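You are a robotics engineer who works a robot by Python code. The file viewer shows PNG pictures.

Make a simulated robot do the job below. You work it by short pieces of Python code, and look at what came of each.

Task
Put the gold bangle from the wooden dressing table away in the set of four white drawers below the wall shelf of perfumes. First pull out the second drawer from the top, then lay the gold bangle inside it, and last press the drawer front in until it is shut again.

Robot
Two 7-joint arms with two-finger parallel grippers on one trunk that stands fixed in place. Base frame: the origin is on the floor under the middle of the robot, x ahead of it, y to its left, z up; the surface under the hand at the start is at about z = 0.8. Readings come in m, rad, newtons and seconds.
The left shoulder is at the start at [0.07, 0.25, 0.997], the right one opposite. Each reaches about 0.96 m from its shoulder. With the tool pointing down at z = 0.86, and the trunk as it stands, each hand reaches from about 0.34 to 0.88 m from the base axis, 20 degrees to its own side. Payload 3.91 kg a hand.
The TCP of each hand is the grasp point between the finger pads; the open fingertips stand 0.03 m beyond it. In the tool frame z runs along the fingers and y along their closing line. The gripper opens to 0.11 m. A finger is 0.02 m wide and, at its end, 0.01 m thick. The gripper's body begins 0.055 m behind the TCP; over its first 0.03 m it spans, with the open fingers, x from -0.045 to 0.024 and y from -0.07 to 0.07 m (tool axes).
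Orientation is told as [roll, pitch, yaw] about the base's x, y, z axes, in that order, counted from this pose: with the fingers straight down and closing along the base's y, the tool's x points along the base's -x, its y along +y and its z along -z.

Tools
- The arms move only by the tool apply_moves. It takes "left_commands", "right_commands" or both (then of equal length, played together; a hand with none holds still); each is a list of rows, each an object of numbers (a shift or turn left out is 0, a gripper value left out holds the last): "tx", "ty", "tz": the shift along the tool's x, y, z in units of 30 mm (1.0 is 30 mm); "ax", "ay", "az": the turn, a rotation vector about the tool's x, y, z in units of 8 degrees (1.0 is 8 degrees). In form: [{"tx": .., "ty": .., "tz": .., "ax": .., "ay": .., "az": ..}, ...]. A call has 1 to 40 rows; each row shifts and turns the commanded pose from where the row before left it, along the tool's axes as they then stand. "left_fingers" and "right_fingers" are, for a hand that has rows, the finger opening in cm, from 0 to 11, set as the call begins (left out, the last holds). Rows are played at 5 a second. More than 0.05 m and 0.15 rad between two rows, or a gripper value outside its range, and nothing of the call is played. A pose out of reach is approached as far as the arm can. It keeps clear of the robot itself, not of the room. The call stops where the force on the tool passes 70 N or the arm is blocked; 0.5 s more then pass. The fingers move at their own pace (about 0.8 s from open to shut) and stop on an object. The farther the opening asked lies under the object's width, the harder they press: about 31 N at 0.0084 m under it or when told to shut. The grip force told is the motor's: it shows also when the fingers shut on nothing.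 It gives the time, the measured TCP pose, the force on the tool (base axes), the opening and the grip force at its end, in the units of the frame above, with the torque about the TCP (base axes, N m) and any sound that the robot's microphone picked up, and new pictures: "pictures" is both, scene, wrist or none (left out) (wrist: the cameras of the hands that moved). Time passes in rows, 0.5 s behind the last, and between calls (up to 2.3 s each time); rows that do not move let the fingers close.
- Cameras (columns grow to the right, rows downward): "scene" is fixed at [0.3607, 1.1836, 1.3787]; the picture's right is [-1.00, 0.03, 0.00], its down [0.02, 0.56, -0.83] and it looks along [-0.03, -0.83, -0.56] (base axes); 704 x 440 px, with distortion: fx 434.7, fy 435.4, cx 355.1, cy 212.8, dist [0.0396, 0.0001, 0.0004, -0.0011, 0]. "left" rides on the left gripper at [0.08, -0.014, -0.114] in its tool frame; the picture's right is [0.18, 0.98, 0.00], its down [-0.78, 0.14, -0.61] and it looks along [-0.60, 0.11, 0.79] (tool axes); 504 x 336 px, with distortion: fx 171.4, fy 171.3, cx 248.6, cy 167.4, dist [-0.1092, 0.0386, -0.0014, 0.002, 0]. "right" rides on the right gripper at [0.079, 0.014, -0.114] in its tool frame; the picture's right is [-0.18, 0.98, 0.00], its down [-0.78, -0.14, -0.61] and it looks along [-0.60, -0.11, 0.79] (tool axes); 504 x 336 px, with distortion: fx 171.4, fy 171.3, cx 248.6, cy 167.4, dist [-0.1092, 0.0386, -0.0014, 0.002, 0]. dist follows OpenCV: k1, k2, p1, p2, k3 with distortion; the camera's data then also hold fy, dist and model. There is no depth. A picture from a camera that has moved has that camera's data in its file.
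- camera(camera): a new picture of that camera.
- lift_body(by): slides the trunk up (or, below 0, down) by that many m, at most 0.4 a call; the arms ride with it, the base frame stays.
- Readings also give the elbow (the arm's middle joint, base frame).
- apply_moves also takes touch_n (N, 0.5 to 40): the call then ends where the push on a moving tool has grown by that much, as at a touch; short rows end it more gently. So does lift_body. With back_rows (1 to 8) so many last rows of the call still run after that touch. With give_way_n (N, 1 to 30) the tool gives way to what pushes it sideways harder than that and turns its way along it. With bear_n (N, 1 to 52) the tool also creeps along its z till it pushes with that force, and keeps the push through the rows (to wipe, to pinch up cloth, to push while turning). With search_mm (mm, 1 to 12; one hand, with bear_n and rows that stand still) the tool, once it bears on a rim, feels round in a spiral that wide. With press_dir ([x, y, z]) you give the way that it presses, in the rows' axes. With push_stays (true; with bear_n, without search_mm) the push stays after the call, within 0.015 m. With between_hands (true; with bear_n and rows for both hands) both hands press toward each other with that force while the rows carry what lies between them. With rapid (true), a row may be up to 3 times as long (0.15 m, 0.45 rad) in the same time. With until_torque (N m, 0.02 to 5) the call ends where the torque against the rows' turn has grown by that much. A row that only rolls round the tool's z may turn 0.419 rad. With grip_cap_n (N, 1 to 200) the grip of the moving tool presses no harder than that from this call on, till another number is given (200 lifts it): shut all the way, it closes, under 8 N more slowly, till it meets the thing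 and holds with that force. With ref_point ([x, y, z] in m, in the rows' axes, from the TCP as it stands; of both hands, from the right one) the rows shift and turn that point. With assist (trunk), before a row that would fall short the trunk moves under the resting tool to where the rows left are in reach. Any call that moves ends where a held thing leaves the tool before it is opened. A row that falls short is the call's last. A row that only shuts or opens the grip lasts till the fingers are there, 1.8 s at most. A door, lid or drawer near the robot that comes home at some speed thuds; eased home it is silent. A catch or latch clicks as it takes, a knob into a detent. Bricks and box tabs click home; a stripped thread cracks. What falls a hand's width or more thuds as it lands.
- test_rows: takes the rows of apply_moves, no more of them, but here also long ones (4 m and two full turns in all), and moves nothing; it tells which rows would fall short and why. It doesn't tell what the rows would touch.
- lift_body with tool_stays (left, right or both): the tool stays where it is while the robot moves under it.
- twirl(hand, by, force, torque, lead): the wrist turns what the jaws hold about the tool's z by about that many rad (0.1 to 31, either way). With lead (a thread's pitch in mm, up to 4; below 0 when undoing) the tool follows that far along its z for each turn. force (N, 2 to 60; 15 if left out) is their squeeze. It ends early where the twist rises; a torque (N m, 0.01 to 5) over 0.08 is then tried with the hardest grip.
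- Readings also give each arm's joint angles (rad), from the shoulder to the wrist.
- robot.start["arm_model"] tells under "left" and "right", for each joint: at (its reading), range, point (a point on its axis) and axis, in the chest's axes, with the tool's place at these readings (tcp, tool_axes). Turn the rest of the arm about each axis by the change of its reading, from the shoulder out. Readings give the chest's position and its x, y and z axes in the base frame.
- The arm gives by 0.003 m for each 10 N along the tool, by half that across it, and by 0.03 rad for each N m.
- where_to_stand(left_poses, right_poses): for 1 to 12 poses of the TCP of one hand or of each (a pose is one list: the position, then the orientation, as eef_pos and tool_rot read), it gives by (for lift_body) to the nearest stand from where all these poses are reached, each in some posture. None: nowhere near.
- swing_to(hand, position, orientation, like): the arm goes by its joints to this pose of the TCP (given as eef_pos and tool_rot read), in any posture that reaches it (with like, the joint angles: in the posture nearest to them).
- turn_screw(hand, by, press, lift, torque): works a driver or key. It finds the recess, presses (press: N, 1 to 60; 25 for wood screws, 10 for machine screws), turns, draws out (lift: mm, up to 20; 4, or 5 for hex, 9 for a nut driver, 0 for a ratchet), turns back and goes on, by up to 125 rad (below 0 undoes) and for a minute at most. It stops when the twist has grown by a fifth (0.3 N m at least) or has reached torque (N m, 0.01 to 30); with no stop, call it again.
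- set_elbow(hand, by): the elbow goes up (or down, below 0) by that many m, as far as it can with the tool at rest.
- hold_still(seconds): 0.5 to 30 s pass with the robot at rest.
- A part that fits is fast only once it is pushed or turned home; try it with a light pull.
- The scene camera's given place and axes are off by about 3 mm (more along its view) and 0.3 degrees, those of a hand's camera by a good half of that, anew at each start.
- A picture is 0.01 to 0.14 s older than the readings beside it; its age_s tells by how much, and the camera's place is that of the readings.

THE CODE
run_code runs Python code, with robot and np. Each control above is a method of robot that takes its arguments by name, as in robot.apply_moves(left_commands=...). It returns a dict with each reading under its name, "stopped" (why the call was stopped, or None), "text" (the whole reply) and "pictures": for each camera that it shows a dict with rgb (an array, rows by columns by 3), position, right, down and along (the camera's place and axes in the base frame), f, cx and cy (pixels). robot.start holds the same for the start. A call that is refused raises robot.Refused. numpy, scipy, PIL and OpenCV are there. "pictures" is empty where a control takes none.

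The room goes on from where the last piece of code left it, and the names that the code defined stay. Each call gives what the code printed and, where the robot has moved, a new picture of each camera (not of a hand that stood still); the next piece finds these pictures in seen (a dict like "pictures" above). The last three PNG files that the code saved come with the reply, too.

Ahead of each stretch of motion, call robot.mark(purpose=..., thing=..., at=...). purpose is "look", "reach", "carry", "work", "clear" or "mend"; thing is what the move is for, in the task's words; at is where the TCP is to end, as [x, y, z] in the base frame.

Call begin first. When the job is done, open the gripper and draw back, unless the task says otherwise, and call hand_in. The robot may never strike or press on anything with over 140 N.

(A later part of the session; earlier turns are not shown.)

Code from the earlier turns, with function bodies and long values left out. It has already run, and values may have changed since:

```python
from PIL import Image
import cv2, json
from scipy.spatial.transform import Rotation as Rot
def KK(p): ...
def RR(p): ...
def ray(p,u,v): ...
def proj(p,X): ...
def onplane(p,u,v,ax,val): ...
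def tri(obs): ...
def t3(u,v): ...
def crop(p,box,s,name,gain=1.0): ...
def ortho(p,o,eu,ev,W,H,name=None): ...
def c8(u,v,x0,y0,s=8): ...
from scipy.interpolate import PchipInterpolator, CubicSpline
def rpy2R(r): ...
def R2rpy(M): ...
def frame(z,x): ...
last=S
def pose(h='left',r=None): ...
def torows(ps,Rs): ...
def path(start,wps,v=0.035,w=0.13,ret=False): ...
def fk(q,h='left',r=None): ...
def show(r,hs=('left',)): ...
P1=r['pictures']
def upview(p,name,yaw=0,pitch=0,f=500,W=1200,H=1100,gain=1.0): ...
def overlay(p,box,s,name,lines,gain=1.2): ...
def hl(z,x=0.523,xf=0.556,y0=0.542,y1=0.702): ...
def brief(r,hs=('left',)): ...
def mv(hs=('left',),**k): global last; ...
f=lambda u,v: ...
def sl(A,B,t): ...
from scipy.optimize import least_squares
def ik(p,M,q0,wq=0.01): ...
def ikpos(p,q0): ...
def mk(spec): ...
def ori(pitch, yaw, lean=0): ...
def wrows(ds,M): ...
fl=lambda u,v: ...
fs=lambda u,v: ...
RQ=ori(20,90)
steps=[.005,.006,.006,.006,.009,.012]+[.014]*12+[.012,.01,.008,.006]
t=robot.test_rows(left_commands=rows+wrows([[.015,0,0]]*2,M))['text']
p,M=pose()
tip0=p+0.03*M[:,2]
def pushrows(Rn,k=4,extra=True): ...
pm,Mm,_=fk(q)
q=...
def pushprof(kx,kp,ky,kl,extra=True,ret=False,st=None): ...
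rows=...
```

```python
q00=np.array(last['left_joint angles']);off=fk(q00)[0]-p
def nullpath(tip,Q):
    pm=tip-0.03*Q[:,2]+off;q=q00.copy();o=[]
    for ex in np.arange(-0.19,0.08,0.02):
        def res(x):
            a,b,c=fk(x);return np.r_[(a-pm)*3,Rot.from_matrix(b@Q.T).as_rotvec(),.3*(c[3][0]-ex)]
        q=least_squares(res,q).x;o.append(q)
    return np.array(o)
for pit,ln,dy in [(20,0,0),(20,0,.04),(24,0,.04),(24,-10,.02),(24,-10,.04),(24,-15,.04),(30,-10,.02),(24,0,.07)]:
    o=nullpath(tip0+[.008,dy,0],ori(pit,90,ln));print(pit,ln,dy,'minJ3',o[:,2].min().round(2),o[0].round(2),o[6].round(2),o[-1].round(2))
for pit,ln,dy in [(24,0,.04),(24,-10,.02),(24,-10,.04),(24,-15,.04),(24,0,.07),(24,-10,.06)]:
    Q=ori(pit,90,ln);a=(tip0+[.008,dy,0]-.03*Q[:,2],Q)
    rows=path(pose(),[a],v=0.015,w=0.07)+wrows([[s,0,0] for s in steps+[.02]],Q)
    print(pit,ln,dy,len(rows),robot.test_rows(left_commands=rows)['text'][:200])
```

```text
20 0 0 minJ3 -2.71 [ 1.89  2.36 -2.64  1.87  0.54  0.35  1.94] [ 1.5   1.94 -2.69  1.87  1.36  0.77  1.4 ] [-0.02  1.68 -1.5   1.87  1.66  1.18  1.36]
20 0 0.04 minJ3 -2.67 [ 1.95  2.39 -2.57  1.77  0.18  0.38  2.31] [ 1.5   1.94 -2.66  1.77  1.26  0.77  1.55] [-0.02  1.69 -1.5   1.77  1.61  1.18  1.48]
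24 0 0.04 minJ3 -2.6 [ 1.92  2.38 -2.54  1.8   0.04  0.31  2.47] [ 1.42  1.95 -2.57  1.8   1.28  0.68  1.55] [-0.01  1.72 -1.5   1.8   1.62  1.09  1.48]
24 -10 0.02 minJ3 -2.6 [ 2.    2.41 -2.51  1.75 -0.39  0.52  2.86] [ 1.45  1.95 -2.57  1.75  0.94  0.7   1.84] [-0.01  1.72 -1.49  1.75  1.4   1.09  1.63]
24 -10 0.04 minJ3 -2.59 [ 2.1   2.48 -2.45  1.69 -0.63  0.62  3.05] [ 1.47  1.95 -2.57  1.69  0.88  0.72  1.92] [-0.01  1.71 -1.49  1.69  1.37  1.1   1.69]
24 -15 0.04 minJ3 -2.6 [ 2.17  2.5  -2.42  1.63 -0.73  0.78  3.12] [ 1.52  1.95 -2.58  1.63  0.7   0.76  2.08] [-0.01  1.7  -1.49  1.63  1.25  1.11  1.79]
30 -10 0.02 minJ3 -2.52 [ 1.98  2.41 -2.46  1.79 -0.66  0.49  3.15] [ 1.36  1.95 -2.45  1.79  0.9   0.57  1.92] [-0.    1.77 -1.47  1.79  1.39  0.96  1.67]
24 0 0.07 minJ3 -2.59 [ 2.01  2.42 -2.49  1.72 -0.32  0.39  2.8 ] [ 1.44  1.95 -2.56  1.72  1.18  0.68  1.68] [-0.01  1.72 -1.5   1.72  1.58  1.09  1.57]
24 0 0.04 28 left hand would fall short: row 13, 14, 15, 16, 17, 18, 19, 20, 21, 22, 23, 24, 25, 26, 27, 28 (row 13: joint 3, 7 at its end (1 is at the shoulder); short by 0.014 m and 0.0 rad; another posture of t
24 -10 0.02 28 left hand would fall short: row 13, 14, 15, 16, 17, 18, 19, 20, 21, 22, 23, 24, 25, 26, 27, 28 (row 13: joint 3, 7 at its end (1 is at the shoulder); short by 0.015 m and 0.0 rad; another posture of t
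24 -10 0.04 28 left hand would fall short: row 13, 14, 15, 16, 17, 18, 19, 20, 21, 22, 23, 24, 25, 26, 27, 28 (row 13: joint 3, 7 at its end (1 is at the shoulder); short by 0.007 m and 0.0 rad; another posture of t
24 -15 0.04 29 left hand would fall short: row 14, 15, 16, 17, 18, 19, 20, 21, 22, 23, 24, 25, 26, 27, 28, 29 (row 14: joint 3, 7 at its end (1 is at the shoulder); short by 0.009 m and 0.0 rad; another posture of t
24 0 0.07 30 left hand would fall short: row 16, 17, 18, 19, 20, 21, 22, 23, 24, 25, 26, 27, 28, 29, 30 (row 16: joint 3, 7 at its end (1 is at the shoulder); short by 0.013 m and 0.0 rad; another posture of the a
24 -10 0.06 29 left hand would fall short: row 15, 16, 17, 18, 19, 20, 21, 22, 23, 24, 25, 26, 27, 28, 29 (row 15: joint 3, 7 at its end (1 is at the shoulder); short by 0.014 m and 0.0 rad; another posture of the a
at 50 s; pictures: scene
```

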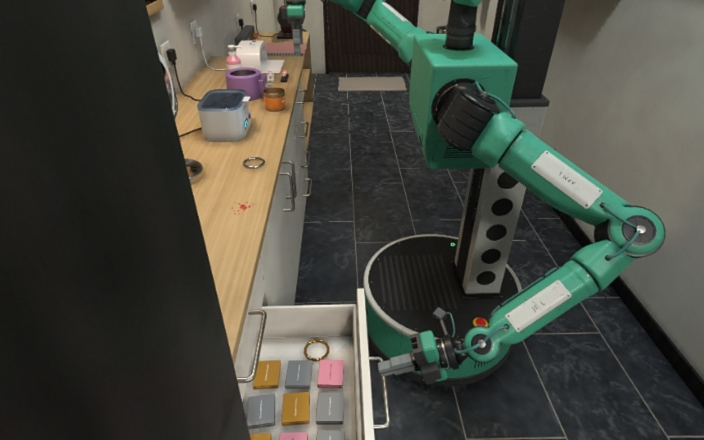

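```python
Q=ori(32,90,-3);tip1=tip0+[.005,.022,0.001]
o=nullpath(tip1,Q);print(o.round(2))
a=(tip1-.03*Q[:,2],Q)
rows=path(pose(),[a],v=0.015,w=0.08)
t=robot.test_rows(left_commands=rows)['text'];print(t)
if 'every row' in t and o[:,2].min()>-2.52:
    robot.mark(purpose='reach',thing='drawer front',at=a[0].tolist())
    r=mv(left_commands=rows)
    p,M=pose();tip0=p+0.03*M[:,2]
    steps=[.005,.005,.006,.009,.012]+[.014]*12+[.012,.01,.008,.006]
    t=robot.test_rows(left_commands=pushprof([0,.03,.22],[32,32,22],[90]*3,[-3,-3,0]))['text'];print(t)
    if r['left_elbow'][2]<1.0:
        r=robot.set_elbow(hand='left',by=1.045-r['left_elbow'][2]);last={**last,**r};brief(r)
        p,M=pose();tip0=p+0.03*M[:,2]
        print(robot.test_rows(left_commands=pushprof([0,.03,.22],[32,32,22],[90]*3,[-3,-3,0]))['text'])
```

```text
[[ 1.87  2.36 -2.48  1.87 -0.52  0.26  3.06]
 [ 1.76  2.26 -2.5   1.87  0.09  0.23  2.52]
 [ 1.66  2.18 -2.5   1.87  0.55  0.26  2.12]
 [ 1.57  2.12 -2.49  1.88  0.83  0.32  1.88]
 [ 1.48  2.06 -2.47  1.88  1.01  0.38  1.74]
 [ 1.39  2.01 -2.44  1.88  1.14  0.45  1.66]
 [ 1.28  1.96 -2.4   1.88  1.24  0.51  1.6 ]
 [ 1.17  1.92 -2.34  1.88  1.31  0.57  1.56]
 [ 1.03  1.88 -2.26  1.88  1.37  0.63  1.54]
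 [ 0.87  1.85 -2.16  1.88  1.42  0.69  1.52]
 [ 0.69  1.82 -2.02  1.88  1.47  0.75  1.51]
 [ 0.48  1.8  -1.86  1.88  1.51  0.81  1.51]
 [ 0.24  1.79 -1.67  1.88  1.55  0.86  1.5 ]
 [-0.    1.79 -1.48  1.88  1.59  0.92  1.5 ]]
every row is in reach
time: 51.9
left_eef_pos: [0.2676, 0.6221, 0.594]
left_tool_rot: [-1.007, 0.03, 1.53]
left_force: [0.4, -1.3, 0.4]
left_ft_torque: [0.0, -0.05, -0.01]
left_finger_gap: 0.0001
left_finger_force: 23.8
left_joint angles: [1.768, 2.272, -2.492, 1.88, -0.009, 0.22, 2.613]
left_elbow: [-0.1706, 0.5607, 0.9326]
left joints allow a turn about the tool's z of: [6.283, -1.396]
chest position: [0.0015, 0.001, 0.9958]
every row is in reach
time: 54.4
left_eef_pos: [0.2664, 0.6226, 0.5946]
left_tool_rot: [-1.007, 0.03, 1.53]
left_force: [1.1, -0.4, 0.2]
left_ft_torque: [-0.01, 0.01, 0.03]
left_finger_gap: 0.0001
left_finger_force: 24.6
left_joint angles: [1.028, 1.88, -2.257, 1.876, 1.379, 0.628, 1.534]
left_elbow: [-0.0278, 0.6385, 1.0445]
chest position: [0.0022, 0.0014, 0.9971]
every row is in reach
at 54 s; pictures: scene, left
```

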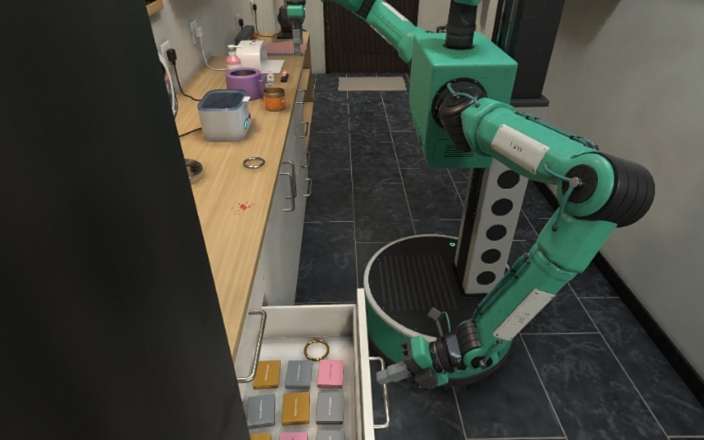

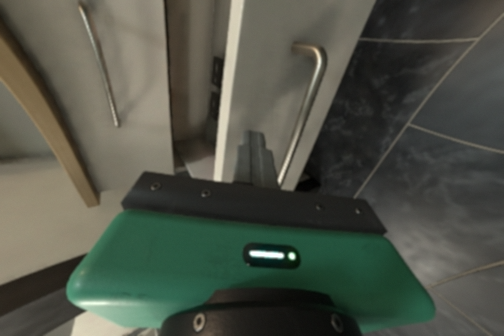

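```python
print(tip0,tip0[0]+sum(steps))
prof=([0,.03,.22],[32,32,20],[90]*3,[-3,-3,0])
t=robot.test_rows(left_commands=pushprof(*prof))['text'];print(t)
if 'every row' in t:
    robot.mark(purpose='work',thing='drawer front',at=[0.526,0.621,0.589])
    r=mv(left_commands=pushprof(*prof,extra=False))
    if not r['stopped'] and np.linalg.norm(r['left_force'])<20:
        p,M=pose()
        r=mv(left_commands=wrows([[.003,0,0]]*5+[[.002,0,0]]*10,M),touch_n=15,pictures='both')
        crop(r['pictures']['scene'],(220,290,340,440),7,'r.png',1.2);crop(r['pictures']['left'],(60,0,460,220),3,'q.png',1.2)
```

```text
[0.29171626 0.62108533 0.57857525] 0.5327162622599724
every row is in reach
time: 58.9
left_eef_pos: [0.5041, 0.6201, 0.5891]
left_tool_rot: [-1.226, 0.004, 1.57]
left_force: [-2.8, -2.5, -0.4]
left_ft_torque: [0.01, -0.01, -0.09]
left_finger_gap: 0.0001
left_finger_force: 24.4
left_joint angles: [1.127, 1.466, -2.11, 1.604, 1.784, 0.654, 1.374]
left_elbow: [0.12, 0.6456, 0.9595]
left joints allow a turn about the tool's z of: [4.363, -1.571]
chest position: [0.0016, 0.0003, 0.9957]
time: 62.3
left_eef_pos: [0.5279, 0.621, 0.5894]
left_tool_rot: [-1.221, 0.002, 1.571]
left_force: [-5.0, 0.1, -0.6]
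left_ft_torque: [0.03, 0.0, 0.05]
left_finger_gap: 0.0001
left_finger_force: 24.1
left_joint angles: [1.129, 1.428, -2.079, 1.562, 1.805, 0.614, 1.374]
left_elbow: [0.1337, 0.6416, 0.9568]
left joints allow a turn about the tool's z of: [4.363, -1.571]
chest position: [0.0014, 0.0005, 0.9956]
heard: thud
stopped in row 15 (left hand): the force on the tool changed by as much as was asked; the commanded pose now lies on the row's line, as far along as the tool got
at 62 s; pictures: scene, left, r.png, q.png
```

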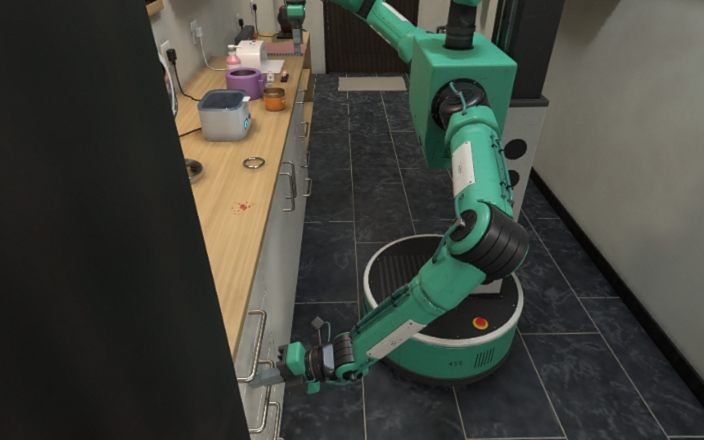

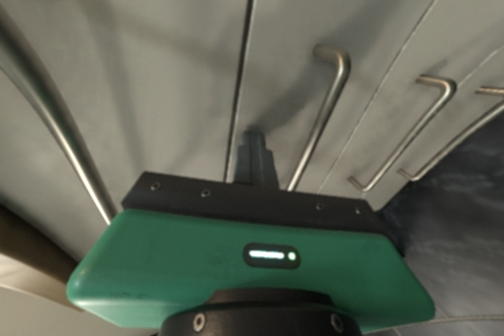

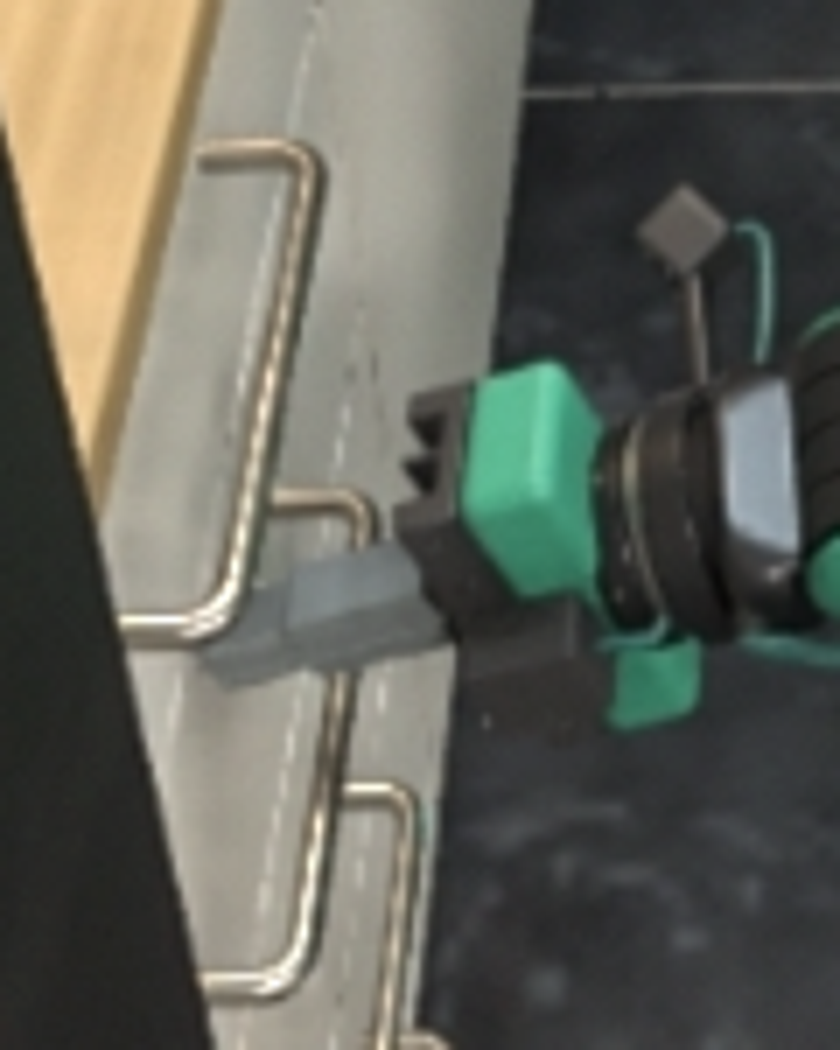

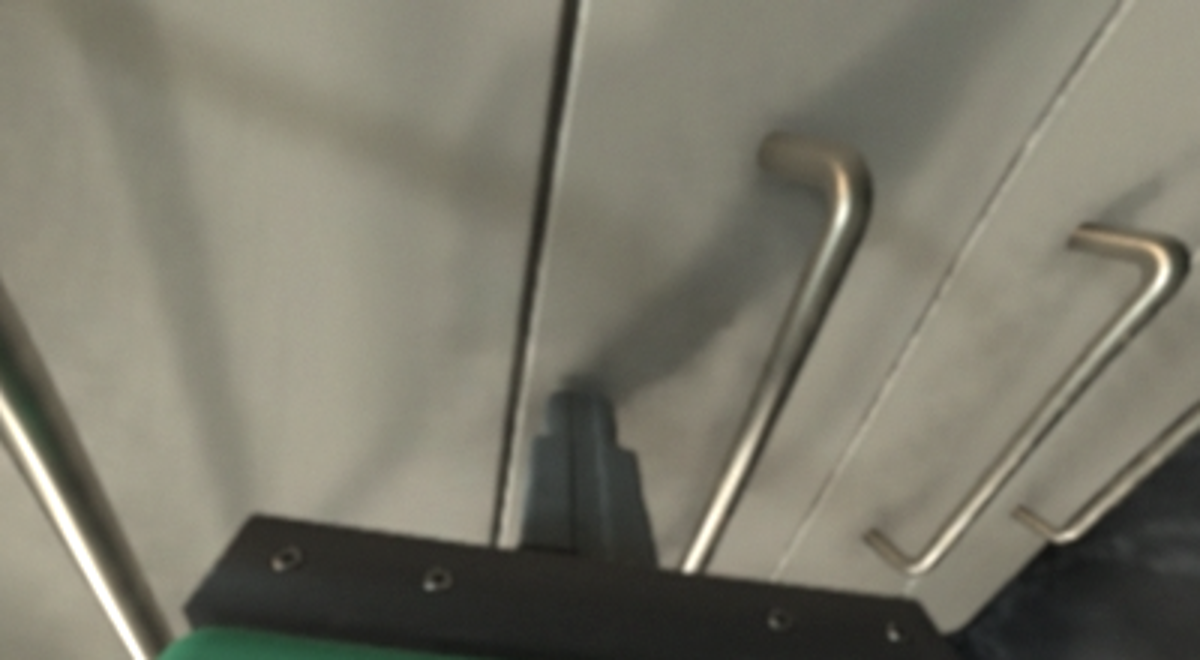

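```python
robot.mark(purpose='clear',thing='drawer front',at=[0.38,0.615,0.63])
r=mv(left_commands=path(pose(),[([0.465,0.621,0.602],RQ)],v=0.025))
r=mv(left_commands=path(pose(),[([0.38,0.615,0.63],RQ)],v=0.025),left_fingers=11,pictures='both');PF=r['pictures']
box=(220,290,310,440)
a=np.hstack([np.array(Image.fromarray(q['rgb']).crop(box).resize((630,1050),Image.BICUBIC)) for q in (P1['scene'],PF['scene'])]);Image.fromarray(a).save('s.png')
box=(160,40,330,230)
a=np.hstack([np.array(Image.fromarray(q['rgb']).crop(box).resize((680,760),Image.BICUBIC)) for q in (P1['scene'],PF['scene'])]);Image.fromarray(a).save('t.png')
g=lambda q:cv2.cvtColor(q['rgb'],cv2.COLOR_RGB2GRAY).astype(np.float32)[388:436,252:269]
print('handle shift px',cv2.findTransformECC(g(P1['scene']),g(PF['scene']),np.eye(2,3,dtype=np.float32),cv2.MOTION_TRANSLATION))
```

```text
time: 63.7
left_eef_pos: [0.4659, 0.6222, 0.6012]
left_tool_rot: [-1.221, 0.002, 1.573]
left_force: [-1.0, 0.5, -0.2]
left_ft_torque: [0.02, -0.01, 0.02]
left_finger_gap: 0.0001
left_finger_force: 24.0
left_joint angles: [1.082, 1.559, -2.077, 1.693, 1.749, 0.658, 1.358]
left_elbow: [0.0839, 0.6502, 0.9781]
left joints allow a turn about the tool's z of: [4.363, -1.571]
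chest position: [0.0014, 0.0005, 0.9956]
time: 65.3
left_eef_pos: [0.3805, 0.6137, 0.63]
left_tool_rot: [-1.223, -0.003, 1.565]
left_force: [-0.7, 0.1, 0.4]
left_ft_torque: [0.01, 0.01, 0.02]
left_finger_gap: 0.1099
left_finger_force: 0.1
left_joint angles: [1.058, 1.758, -2.121, 1.871, 1.634, 0.705, 1.353]
left_elbow: [0.0155, 0.6465, 1.0154]
left joints allow a turn about the tool's z of: [4.363, -1.571]
chest position: [0.0029, 0.0024, 0.9958]
handle shift px (0.9927587066841462, array([[ 1.        ,  0.        , -0.05862707],
       [ 0.        ,  1.        ,  0.00828647]], dtype=float32))
at 65 s; pictures: scene, left, s.png, t.png
```

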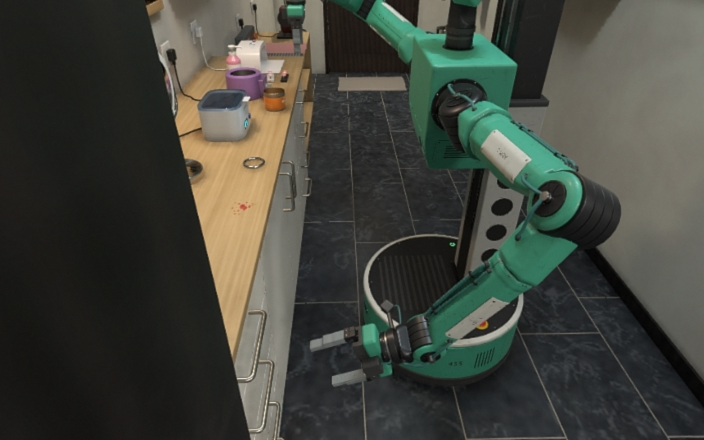

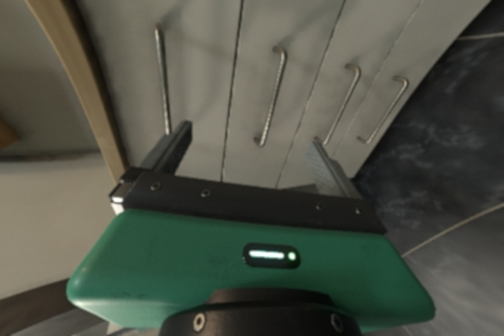

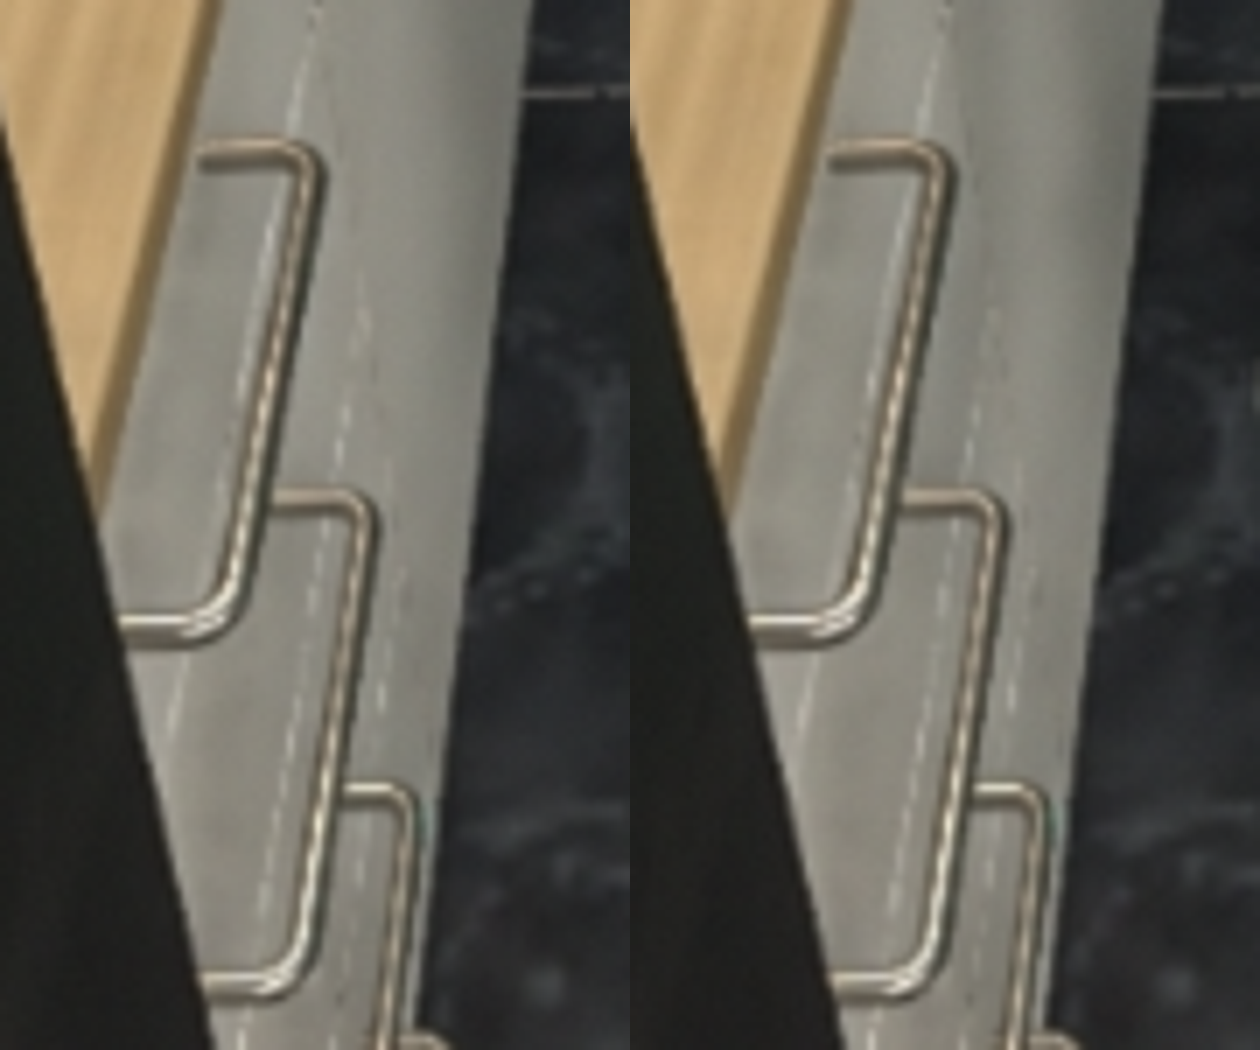

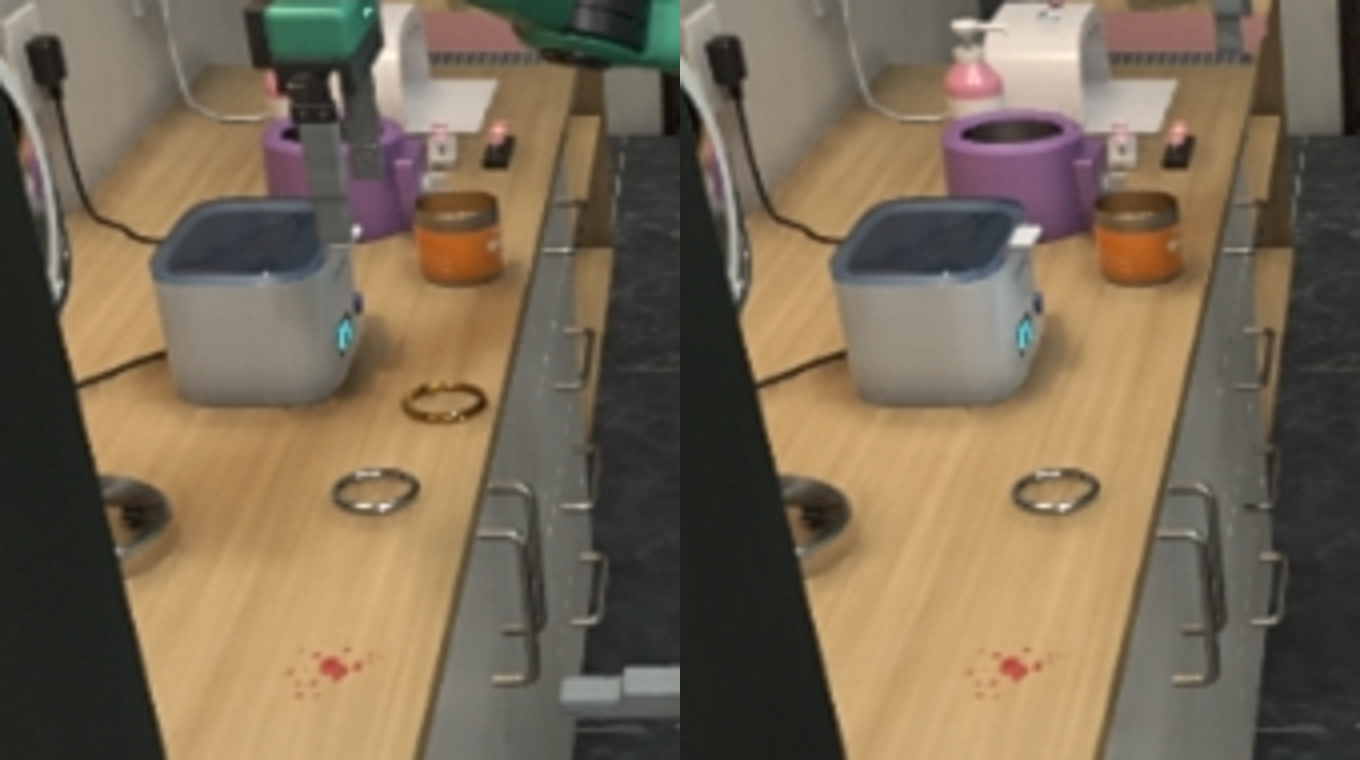

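Request:
hand_in()

```text
Handed in.
```

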